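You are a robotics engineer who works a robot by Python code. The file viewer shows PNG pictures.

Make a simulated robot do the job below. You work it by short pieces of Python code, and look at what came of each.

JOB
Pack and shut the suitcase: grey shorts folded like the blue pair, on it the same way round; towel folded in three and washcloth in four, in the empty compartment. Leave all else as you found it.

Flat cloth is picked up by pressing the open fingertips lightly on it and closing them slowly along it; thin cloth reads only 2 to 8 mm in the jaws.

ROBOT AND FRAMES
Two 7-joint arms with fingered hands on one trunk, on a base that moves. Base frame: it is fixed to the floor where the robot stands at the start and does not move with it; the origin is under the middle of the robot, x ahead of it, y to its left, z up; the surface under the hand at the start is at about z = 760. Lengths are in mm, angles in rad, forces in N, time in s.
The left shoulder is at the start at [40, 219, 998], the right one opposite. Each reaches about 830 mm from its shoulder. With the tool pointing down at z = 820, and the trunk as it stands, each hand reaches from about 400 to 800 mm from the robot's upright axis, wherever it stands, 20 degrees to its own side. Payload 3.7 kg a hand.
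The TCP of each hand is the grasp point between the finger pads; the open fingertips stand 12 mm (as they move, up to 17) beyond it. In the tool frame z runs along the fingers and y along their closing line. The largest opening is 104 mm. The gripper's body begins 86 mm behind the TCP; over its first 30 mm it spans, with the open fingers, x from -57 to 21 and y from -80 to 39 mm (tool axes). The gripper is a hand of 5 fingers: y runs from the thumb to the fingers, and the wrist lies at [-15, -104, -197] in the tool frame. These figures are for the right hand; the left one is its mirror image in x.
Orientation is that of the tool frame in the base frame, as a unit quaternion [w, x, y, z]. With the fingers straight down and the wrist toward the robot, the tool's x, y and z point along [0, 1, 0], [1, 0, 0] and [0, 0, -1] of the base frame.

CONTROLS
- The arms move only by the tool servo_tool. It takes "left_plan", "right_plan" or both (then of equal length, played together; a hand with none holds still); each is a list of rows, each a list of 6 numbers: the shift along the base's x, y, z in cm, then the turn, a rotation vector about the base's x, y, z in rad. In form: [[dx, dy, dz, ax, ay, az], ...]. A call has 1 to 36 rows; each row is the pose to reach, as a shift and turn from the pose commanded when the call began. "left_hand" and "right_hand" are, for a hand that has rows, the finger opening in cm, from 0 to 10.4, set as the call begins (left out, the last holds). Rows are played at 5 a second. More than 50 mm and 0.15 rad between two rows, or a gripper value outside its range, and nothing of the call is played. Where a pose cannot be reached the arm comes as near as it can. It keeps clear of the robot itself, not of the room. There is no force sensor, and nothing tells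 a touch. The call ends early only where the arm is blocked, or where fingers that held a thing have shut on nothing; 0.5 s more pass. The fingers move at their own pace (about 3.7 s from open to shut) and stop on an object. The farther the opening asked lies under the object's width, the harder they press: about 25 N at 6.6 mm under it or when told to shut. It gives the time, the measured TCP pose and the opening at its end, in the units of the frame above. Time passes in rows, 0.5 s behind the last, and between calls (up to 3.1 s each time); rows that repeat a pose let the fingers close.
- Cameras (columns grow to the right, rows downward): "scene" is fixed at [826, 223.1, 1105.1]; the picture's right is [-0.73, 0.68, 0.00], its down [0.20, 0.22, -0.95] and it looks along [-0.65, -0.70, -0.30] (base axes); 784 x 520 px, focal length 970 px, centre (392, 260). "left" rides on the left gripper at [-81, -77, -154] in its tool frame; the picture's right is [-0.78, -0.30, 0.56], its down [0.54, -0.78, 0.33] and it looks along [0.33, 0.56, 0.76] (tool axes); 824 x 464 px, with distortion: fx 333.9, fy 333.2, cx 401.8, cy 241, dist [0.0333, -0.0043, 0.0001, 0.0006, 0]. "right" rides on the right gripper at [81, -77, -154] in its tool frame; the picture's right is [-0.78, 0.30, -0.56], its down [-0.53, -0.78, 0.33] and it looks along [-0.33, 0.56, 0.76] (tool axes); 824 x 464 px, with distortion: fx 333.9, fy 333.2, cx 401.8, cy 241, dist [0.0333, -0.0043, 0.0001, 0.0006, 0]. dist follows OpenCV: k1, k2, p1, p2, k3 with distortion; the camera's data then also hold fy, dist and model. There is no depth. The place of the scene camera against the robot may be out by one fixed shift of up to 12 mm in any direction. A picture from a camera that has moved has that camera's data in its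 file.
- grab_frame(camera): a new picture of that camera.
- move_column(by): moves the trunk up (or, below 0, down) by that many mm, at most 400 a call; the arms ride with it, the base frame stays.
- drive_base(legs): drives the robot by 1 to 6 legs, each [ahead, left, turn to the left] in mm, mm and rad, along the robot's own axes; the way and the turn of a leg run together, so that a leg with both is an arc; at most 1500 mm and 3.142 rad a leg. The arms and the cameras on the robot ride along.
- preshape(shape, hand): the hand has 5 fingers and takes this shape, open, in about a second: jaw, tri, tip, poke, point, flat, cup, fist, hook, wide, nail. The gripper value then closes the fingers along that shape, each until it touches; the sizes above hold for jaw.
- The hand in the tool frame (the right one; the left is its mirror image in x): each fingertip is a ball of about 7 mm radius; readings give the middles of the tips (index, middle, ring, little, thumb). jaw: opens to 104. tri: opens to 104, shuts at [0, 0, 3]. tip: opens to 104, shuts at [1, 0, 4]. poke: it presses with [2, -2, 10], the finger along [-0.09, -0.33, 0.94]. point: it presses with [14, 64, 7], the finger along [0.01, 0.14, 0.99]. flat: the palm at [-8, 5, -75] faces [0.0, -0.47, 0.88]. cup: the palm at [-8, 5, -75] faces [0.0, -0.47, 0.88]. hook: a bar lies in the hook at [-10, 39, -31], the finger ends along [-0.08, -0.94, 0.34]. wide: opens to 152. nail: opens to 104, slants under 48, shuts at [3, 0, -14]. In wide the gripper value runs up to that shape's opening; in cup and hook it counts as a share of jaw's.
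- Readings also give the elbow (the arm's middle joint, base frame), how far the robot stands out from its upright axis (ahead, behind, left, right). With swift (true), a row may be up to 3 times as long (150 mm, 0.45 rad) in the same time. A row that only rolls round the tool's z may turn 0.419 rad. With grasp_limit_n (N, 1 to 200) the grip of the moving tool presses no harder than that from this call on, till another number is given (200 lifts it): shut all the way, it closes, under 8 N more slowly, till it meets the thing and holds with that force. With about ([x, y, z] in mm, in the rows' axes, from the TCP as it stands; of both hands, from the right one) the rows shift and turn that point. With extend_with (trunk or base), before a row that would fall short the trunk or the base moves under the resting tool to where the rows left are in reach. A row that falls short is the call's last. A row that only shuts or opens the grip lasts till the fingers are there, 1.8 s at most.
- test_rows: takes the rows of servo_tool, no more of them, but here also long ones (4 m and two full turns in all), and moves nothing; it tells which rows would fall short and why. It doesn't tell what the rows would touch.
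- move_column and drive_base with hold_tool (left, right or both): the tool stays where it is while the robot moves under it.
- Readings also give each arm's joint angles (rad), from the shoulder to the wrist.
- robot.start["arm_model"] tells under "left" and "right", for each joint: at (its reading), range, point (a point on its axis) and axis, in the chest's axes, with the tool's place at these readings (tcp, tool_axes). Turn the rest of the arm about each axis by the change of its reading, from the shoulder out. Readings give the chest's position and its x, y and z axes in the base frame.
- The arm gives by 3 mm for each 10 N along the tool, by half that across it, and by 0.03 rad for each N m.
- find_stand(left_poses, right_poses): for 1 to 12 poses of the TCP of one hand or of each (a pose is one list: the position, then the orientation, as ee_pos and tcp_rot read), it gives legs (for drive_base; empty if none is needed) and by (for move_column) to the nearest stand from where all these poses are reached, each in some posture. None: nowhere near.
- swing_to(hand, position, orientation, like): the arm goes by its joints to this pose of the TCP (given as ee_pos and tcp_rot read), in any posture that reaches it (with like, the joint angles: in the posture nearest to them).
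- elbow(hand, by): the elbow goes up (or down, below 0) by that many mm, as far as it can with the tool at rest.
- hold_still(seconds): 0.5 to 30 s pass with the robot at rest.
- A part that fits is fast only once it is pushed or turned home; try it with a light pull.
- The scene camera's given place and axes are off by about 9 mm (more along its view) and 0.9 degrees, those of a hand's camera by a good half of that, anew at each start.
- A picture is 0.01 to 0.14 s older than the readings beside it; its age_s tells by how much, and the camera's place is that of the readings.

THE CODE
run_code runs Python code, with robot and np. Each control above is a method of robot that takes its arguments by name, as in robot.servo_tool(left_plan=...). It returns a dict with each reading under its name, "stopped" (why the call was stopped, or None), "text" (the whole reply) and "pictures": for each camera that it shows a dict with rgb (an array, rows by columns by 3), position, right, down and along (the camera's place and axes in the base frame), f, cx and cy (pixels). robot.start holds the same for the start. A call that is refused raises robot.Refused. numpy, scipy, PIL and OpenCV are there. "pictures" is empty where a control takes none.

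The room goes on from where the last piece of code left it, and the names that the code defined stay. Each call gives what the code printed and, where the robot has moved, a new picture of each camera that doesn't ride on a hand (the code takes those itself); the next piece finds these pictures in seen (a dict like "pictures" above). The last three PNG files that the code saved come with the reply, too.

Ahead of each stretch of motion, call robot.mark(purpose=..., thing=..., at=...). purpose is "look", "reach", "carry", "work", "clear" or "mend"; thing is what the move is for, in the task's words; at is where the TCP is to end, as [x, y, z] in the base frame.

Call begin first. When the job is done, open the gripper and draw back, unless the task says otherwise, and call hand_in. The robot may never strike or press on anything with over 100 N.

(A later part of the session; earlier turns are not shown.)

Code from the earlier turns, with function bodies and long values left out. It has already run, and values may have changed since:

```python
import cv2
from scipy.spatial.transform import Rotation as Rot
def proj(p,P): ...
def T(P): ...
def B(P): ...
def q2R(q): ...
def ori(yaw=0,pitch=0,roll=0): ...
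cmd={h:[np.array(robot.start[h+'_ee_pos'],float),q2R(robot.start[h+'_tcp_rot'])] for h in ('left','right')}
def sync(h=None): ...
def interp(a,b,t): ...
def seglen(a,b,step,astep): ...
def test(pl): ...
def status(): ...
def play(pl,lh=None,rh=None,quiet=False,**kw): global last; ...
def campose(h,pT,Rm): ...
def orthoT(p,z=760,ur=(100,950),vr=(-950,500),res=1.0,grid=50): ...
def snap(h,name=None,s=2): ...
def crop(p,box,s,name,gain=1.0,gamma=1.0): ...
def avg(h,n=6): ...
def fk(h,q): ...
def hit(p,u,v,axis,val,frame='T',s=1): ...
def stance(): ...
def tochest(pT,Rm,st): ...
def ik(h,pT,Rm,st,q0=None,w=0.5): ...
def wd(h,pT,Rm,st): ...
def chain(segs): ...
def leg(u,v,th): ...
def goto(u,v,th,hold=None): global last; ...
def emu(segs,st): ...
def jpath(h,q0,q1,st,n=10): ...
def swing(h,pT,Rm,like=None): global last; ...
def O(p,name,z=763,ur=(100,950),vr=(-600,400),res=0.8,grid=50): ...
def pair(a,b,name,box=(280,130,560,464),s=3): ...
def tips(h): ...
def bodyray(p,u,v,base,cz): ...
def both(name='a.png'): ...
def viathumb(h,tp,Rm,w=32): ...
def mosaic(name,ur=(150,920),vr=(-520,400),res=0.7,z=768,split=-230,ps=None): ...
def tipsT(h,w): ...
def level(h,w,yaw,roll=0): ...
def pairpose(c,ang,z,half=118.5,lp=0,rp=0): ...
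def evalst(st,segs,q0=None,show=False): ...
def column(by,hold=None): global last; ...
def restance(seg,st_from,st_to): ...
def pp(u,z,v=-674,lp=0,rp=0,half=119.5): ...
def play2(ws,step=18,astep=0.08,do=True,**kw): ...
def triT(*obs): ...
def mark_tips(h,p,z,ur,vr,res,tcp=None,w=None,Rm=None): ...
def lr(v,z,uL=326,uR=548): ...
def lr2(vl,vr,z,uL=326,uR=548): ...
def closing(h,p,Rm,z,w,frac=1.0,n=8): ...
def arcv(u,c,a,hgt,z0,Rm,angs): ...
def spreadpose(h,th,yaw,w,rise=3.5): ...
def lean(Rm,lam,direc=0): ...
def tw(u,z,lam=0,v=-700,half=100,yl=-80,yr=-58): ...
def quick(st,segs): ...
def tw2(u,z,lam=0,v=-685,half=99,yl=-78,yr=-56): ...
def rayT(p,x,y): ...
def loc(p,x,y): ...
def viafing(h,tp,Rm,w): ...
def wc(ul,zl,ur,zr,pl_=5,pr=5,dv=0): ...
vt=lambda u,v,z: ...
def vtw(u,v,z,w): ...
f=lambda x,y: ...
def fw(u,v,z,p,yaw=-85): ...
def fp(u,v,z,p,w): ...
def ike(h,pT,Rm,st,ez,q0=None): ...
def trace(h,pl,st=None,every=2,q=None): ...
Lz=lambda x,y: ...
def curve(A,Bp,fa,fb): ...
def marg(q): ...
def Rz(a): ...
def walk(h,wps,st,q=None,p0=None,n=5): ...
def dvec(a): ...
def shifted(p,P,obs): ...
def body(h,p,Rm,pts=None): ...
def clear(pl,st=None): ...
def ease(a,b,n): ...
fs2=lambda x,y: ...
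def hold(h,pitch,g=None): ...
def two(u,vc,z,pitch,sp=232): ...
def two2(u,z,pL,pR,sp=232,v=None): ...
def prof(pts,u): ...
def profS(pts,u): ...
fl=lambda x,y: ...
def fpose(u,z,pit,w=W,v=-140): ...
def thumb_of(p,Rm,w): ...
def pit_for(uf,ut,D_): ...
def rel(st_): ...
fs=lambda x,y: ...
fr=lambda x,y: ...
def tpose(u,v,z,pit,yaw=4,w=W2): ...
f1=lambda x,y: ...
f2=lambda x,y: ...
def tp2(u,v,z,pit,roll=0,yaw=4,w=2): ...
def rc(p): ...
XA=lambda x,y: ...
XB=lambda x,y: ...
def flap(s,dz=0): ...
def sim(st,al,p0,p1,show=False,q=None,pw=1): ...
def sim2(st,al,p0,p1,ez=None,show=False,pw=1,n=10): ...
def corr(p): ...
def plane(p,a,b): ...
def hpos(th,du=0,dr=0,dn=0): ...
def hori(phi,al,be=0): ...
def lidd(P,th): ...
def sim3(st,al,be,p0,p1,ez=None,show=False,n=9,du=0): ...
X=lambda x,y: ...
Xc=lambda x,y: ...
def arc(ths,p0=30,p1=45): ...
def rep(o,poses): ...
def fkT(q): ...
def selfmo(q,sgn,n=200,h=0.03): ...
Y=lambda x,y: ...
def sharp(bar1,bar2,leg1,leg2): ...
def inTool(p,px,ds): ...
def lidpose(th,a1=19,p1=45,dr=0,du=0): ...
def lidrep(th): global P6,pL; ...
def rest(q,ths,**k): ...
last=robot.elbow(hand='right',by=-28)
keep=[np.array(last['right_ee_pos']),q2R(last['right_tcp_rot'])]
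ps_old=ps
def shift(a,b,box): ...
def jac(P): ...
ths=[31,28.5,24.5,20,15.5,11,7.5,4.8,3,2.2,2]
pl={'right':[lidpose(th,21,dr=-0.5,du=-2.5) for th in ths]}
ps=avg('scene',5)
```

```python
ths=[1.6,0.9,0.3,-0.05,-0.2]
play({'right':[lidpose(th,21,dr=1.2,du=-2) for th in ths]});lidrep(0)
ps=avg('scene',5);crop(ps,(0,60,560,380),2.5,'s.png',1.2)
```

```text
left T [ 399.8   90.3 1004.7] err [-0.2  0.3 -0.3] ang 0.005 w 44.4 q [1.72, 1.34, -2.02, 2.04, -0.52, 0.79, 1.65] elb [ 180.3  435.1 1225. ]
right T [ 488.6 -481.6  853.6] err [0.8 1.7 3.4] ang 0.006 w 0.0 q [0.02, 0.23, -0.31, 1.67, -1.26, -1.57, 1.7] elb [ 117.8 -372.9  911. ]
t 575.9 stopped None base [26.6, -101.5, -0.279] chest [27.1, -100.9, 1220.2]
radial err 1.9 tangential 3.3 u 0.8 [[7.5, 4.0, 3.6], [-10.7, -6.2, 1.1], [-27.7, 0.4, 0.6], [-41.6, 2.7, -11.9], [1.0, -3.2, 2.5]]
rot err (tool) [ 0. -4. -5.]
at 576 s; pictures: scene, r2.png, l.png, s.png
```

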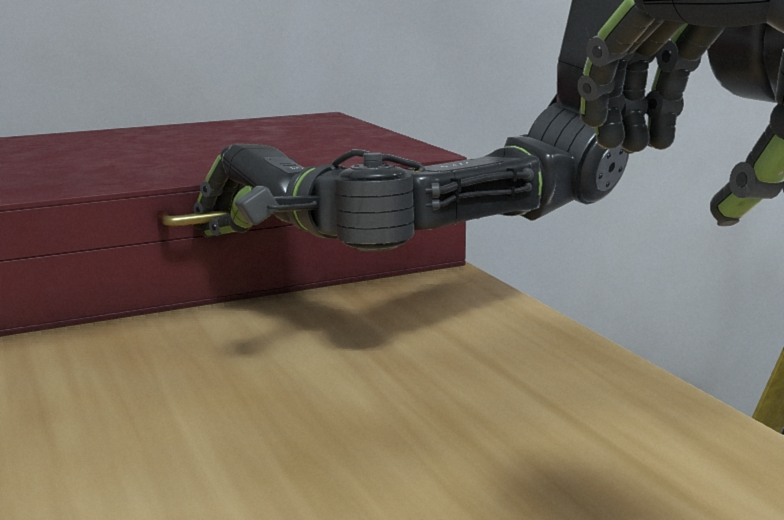

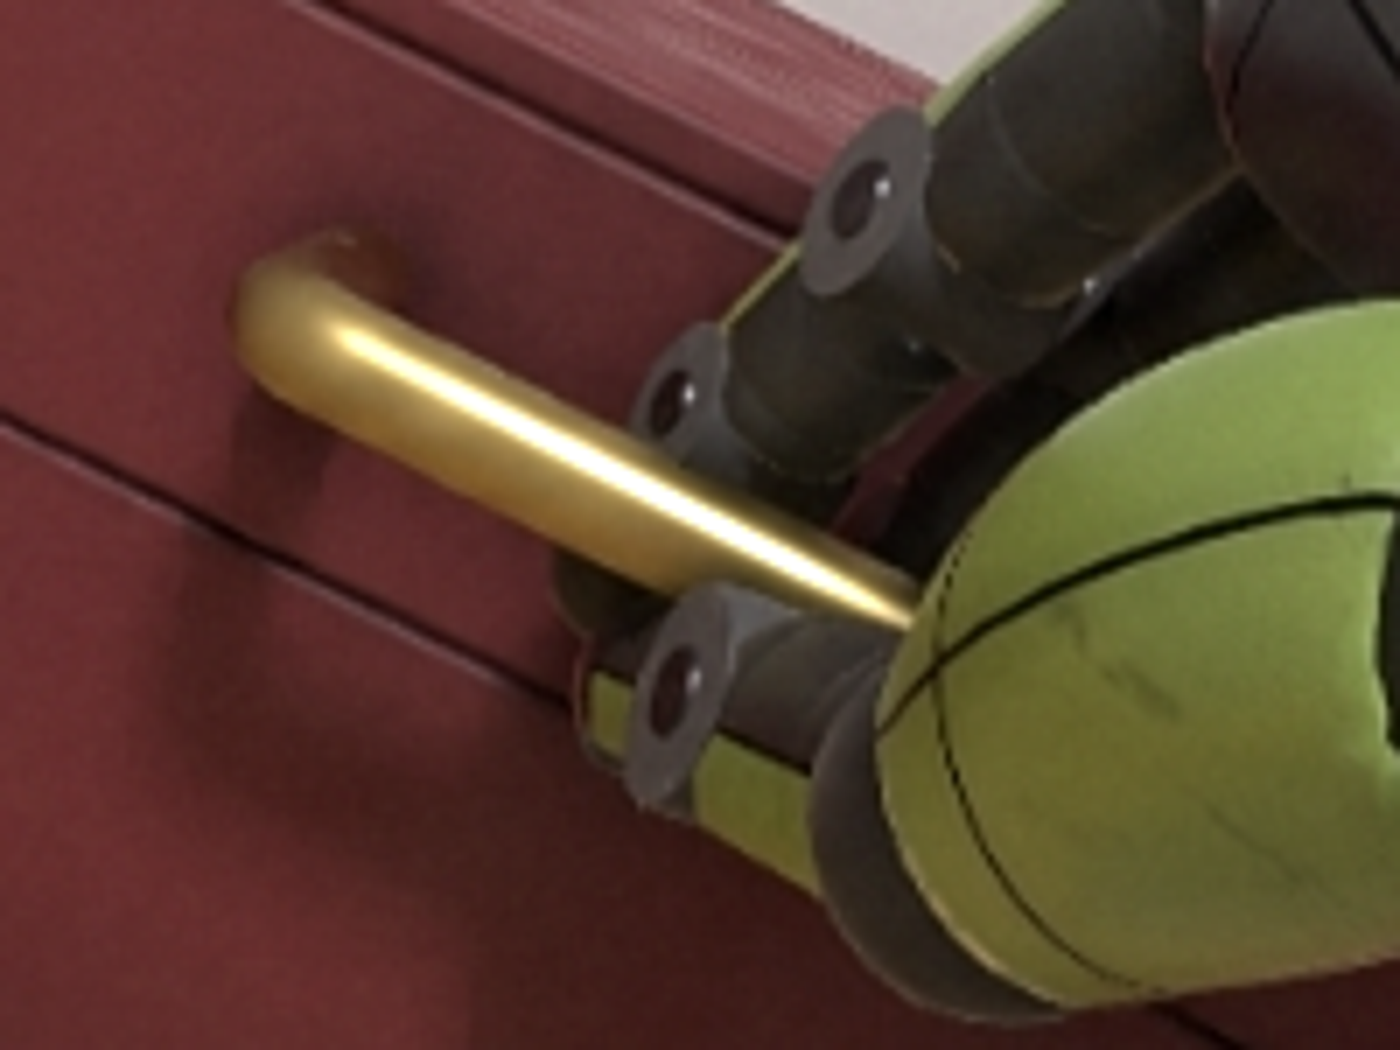

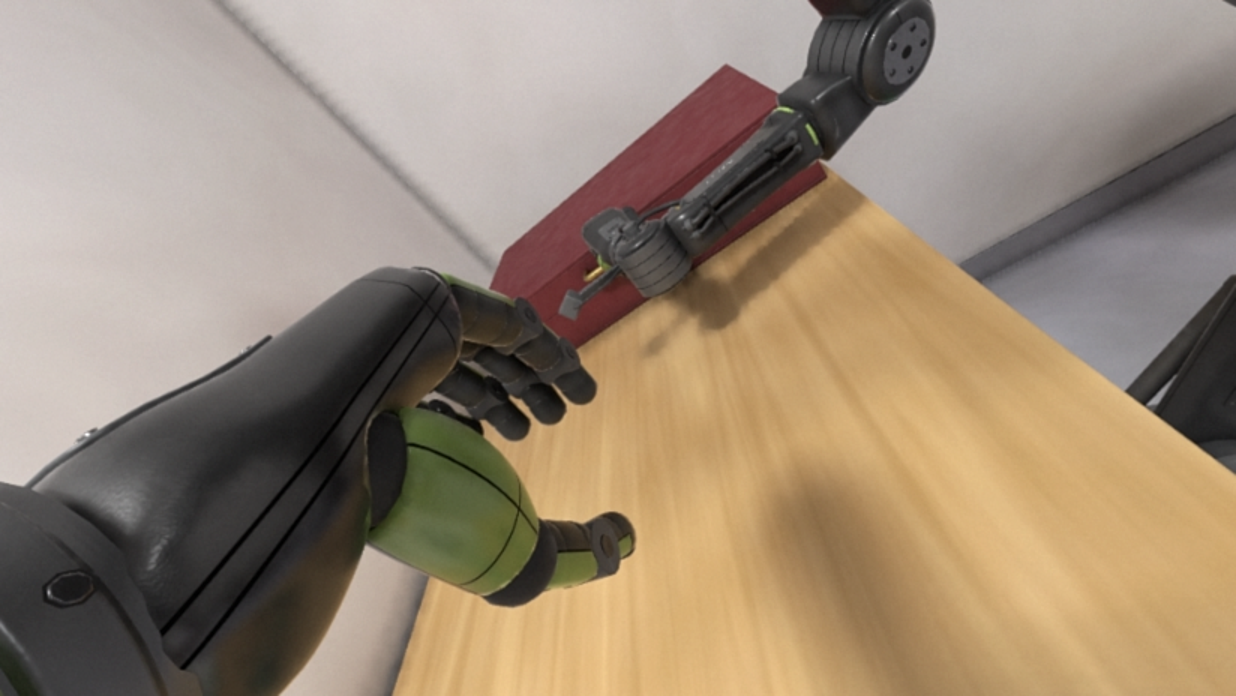

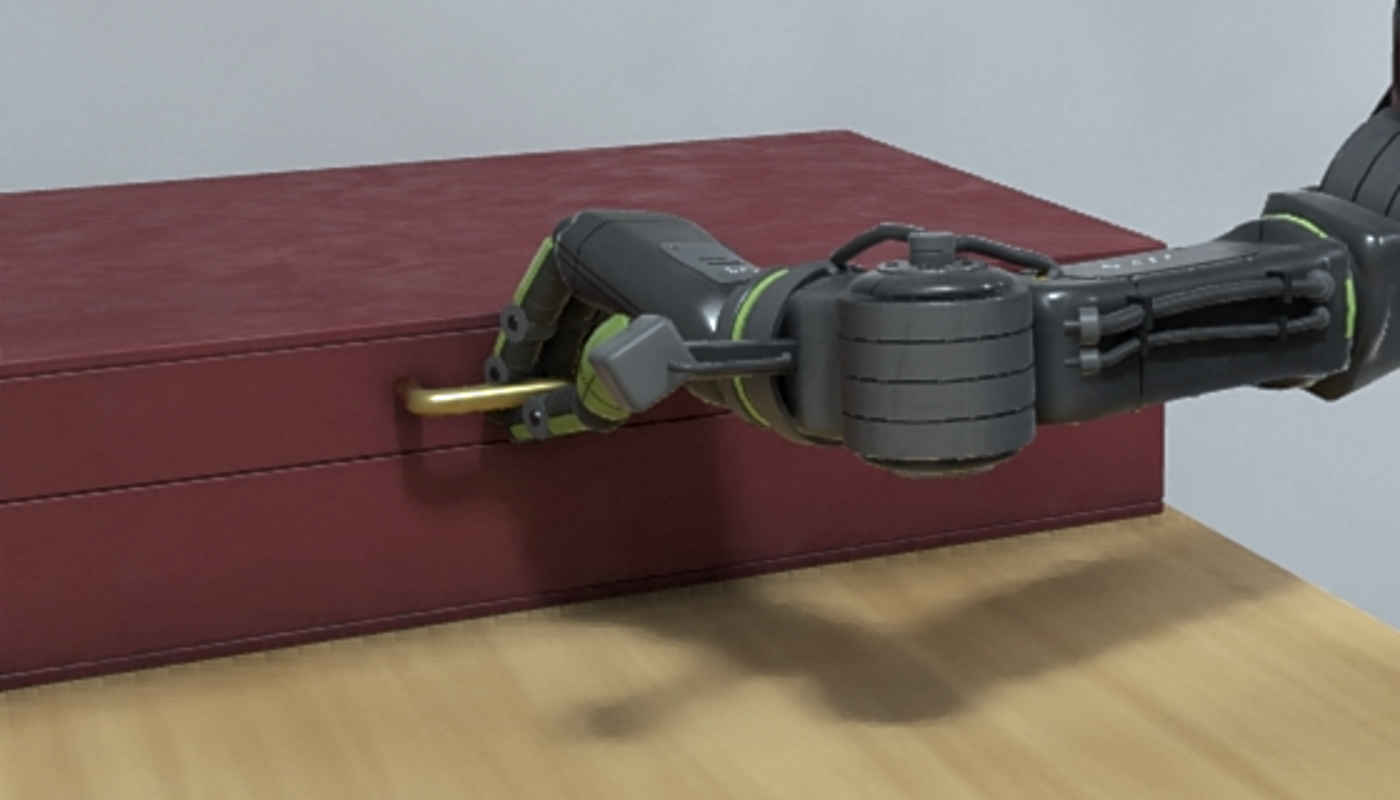

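```python
p0=T(cmd['right'][0])+[0.5,1.2,2];Rq=cmd['right'][1]
bk=np.array([0,0.707,0.707]);ny=np.array([0,0.707,-0.707])
rows=[(B(p0+bk*b+ny*n),Rq) for b,n in ((0,0),(0.5,0.3),(3,1.5),(7,3),(14,4),(24,5),(38,6))]
END=(np.array([455,-340,965.]),ori(-45,28))
rows+=[interp(rows[-1],(B(END[0]),END[1]),s) for s in (0.12,0.26,0.41,0.56,0.71,0.84,0.94,1)]
pl={'right':rows};o=trace('right',pl,every=3);test(pl)
print(max(np.linalg.norm(Rot.from_matrix(a[1]@b[1].T).as_rotvec()) for a,b in zip(rows,rows[1:])))
robot.mark(purpose='clear',thing='suitcase lid',at=B(END[0]).tolist())
play(pl,rh=45)
ps=avg('scene',5);crop(ps,(0,60,560,380),2.5,'s.png',1.2)
pr=avg('right',4);crop(pr,(0,0,824,464),1.7,'r.png',1.2);pL=avg('left',3);crop(pL,(0,0,824,464),1.7,'l.png',1.2)
```

```text
0 [0.02, 0.22, -0.31, 1.66, -1.26, -1.57, 1.71] 0.0 elb [ 119. -372.  911.] tcp [ 488. -482.  852.]
3 [0.02, 0.21, -0.32, 1.67, -1.27, -1.58, 1.7] 0.0 elb [ 120. -369.  911.] tcp [ 488. -475.  855.]
6 [0.04, 0.18, -0.35, 1.72, -1.31, -1.63, 1.63] 0.0 elb [ 125. -356.  909.] tcp [ 488. -451.  875.]
9 [-0.02, 0.19, -0.4, 2.03, -1.17, -1.62, 1.3] 0.0 elb [ 106. -361.  908.] tcp [ 475. -405.  912.]
12 [0.0, 0.18, -0.45, 2.28, -0.99, -1.69, 0.96] 0.0 elb [ 113. -355.  908.] tcp [ 460. -358.  951.]
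14 [0.04, 0.16, -0.46, 2.36, -0.92, -1.74, 0.83] 0.0 elb [ 123. -349.  908.] tcp [ 455. -340.  965.]
every row is in reach
right fingertips at the last pose, as now bent (base frame): [[352.0, -452.0, 961.0], [332.0, -452.0, 959.0], [319.0, -464.0, 963.0], [306.0, -468.0, 975.0], [344.0, -449.0, 960.0]]
0.09526556368870635
left T [ 399.6   92.  1004.2] err [-0.4  2.  -0.8] ang 0.004 w 44.4 q [1.72, 1.34, -2.02, 2.04, -0.52, 0.79, 1.65] elb [ 180.4  435.  1225.9]
right T [ 455.6 -337.4  962.9] err [ 0.6  2.6 -2.1] ang 0.007 w 46.1 q [0.06, 0.2, -0.5, 2.36, -0.89, -1.78, 0.87] elb [ 128.2 -361.6  909.9]
t 580.0 stopped None base [26.6, -101.5, -0.279] chest [26.8, -99.2, 1220.5]
at 580 s; pictures: scene, s.png, r.png, l.png
```

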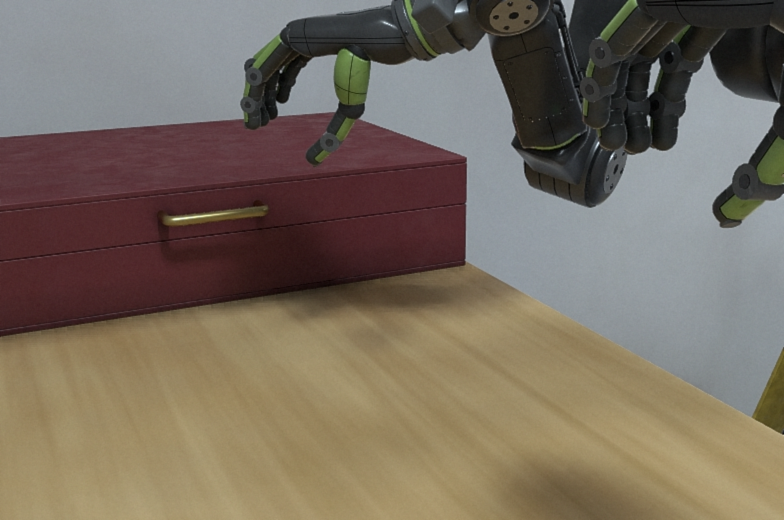

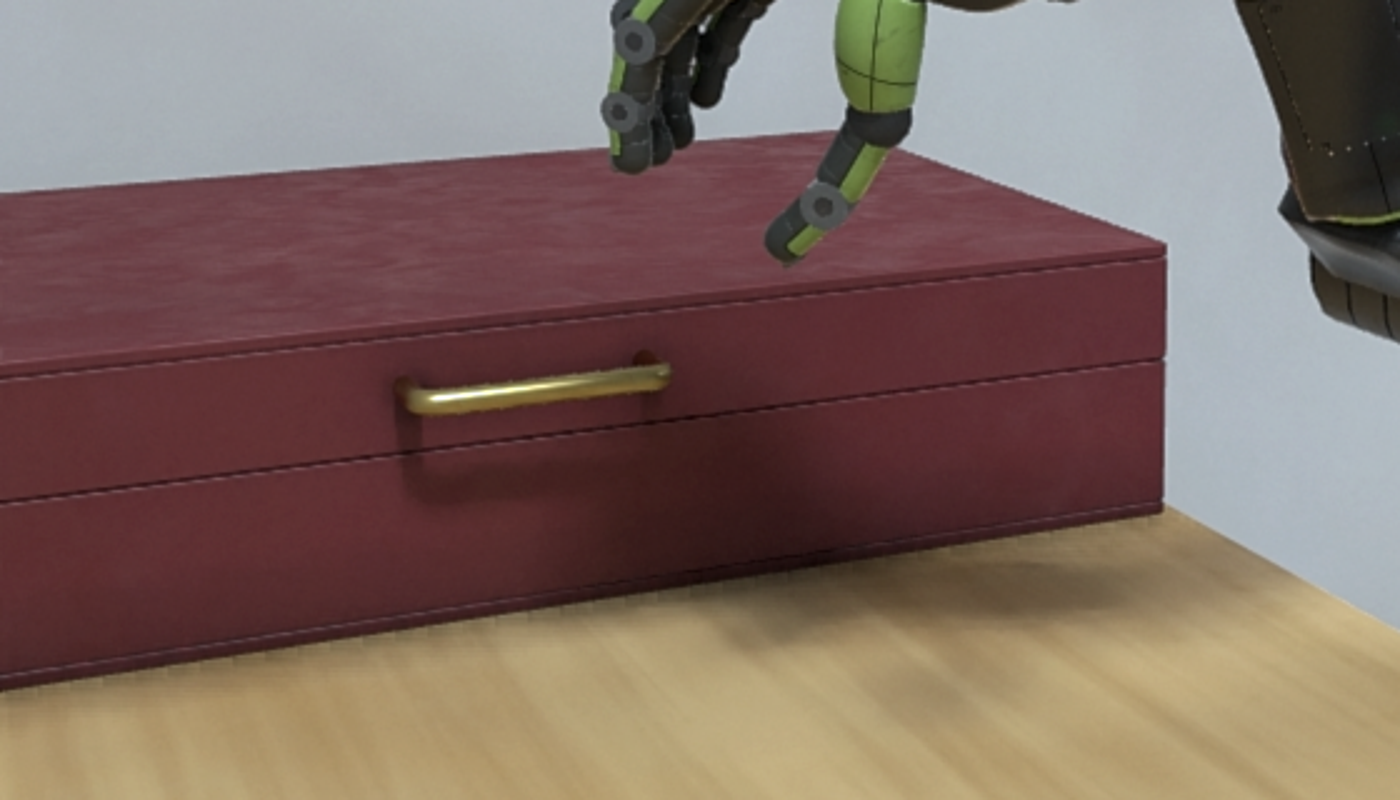

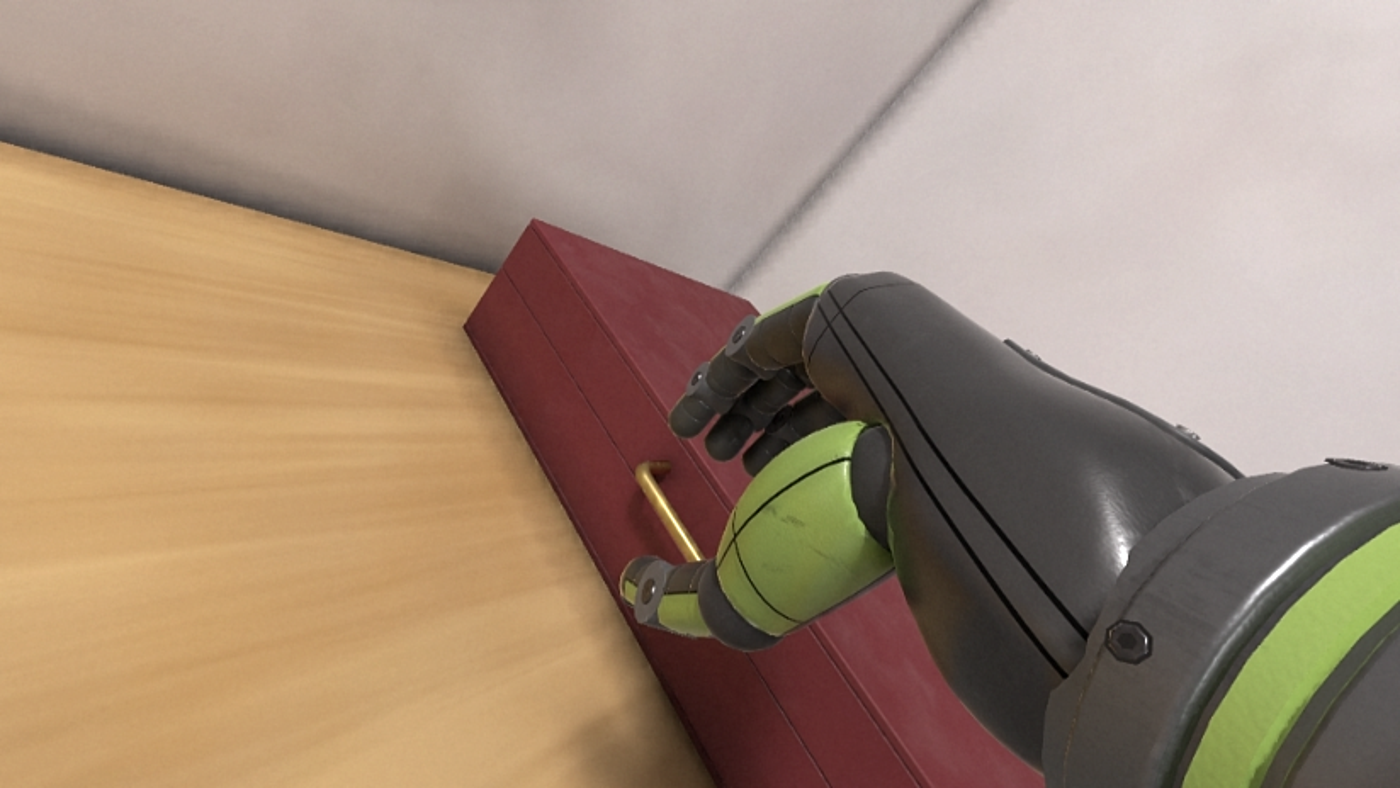

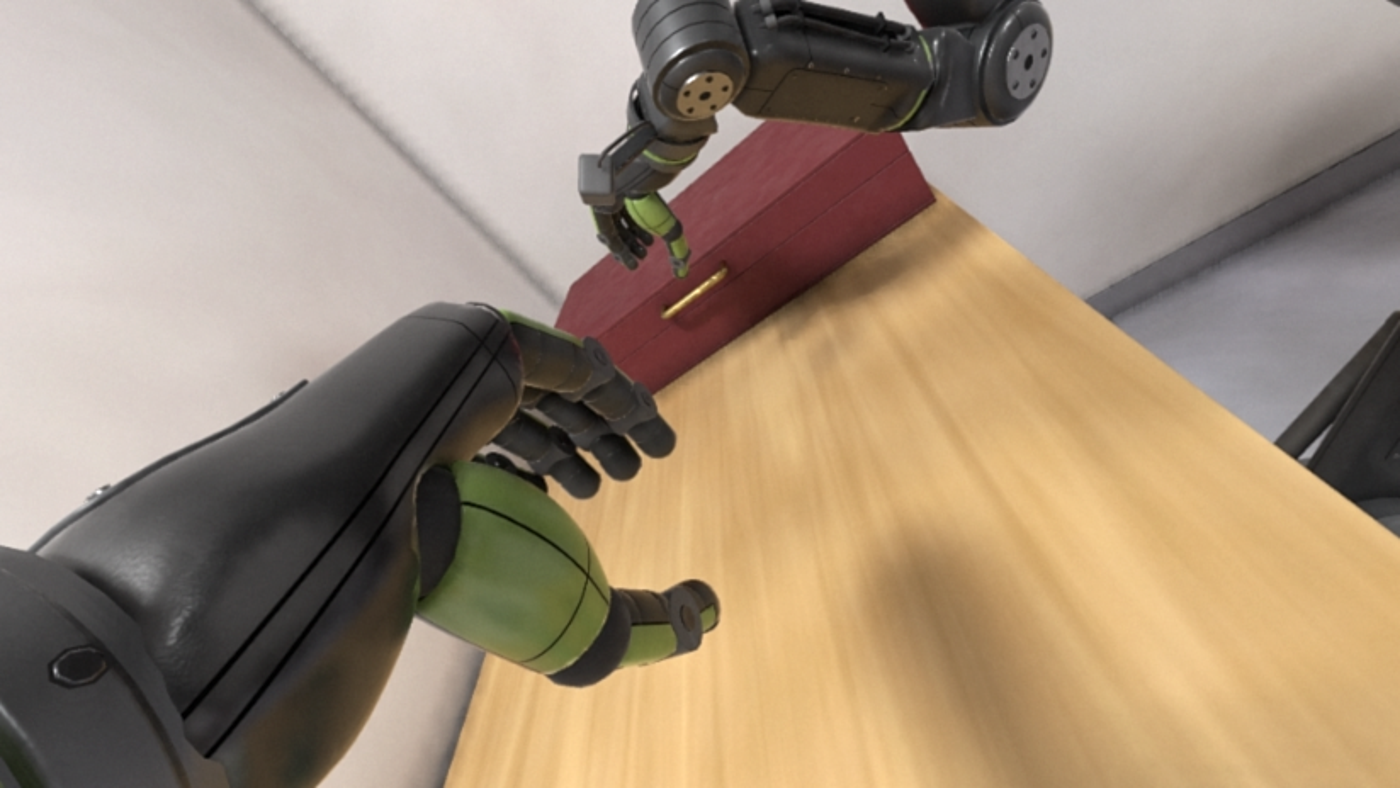

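Request:
hand_in()

```text
Handed in.
```

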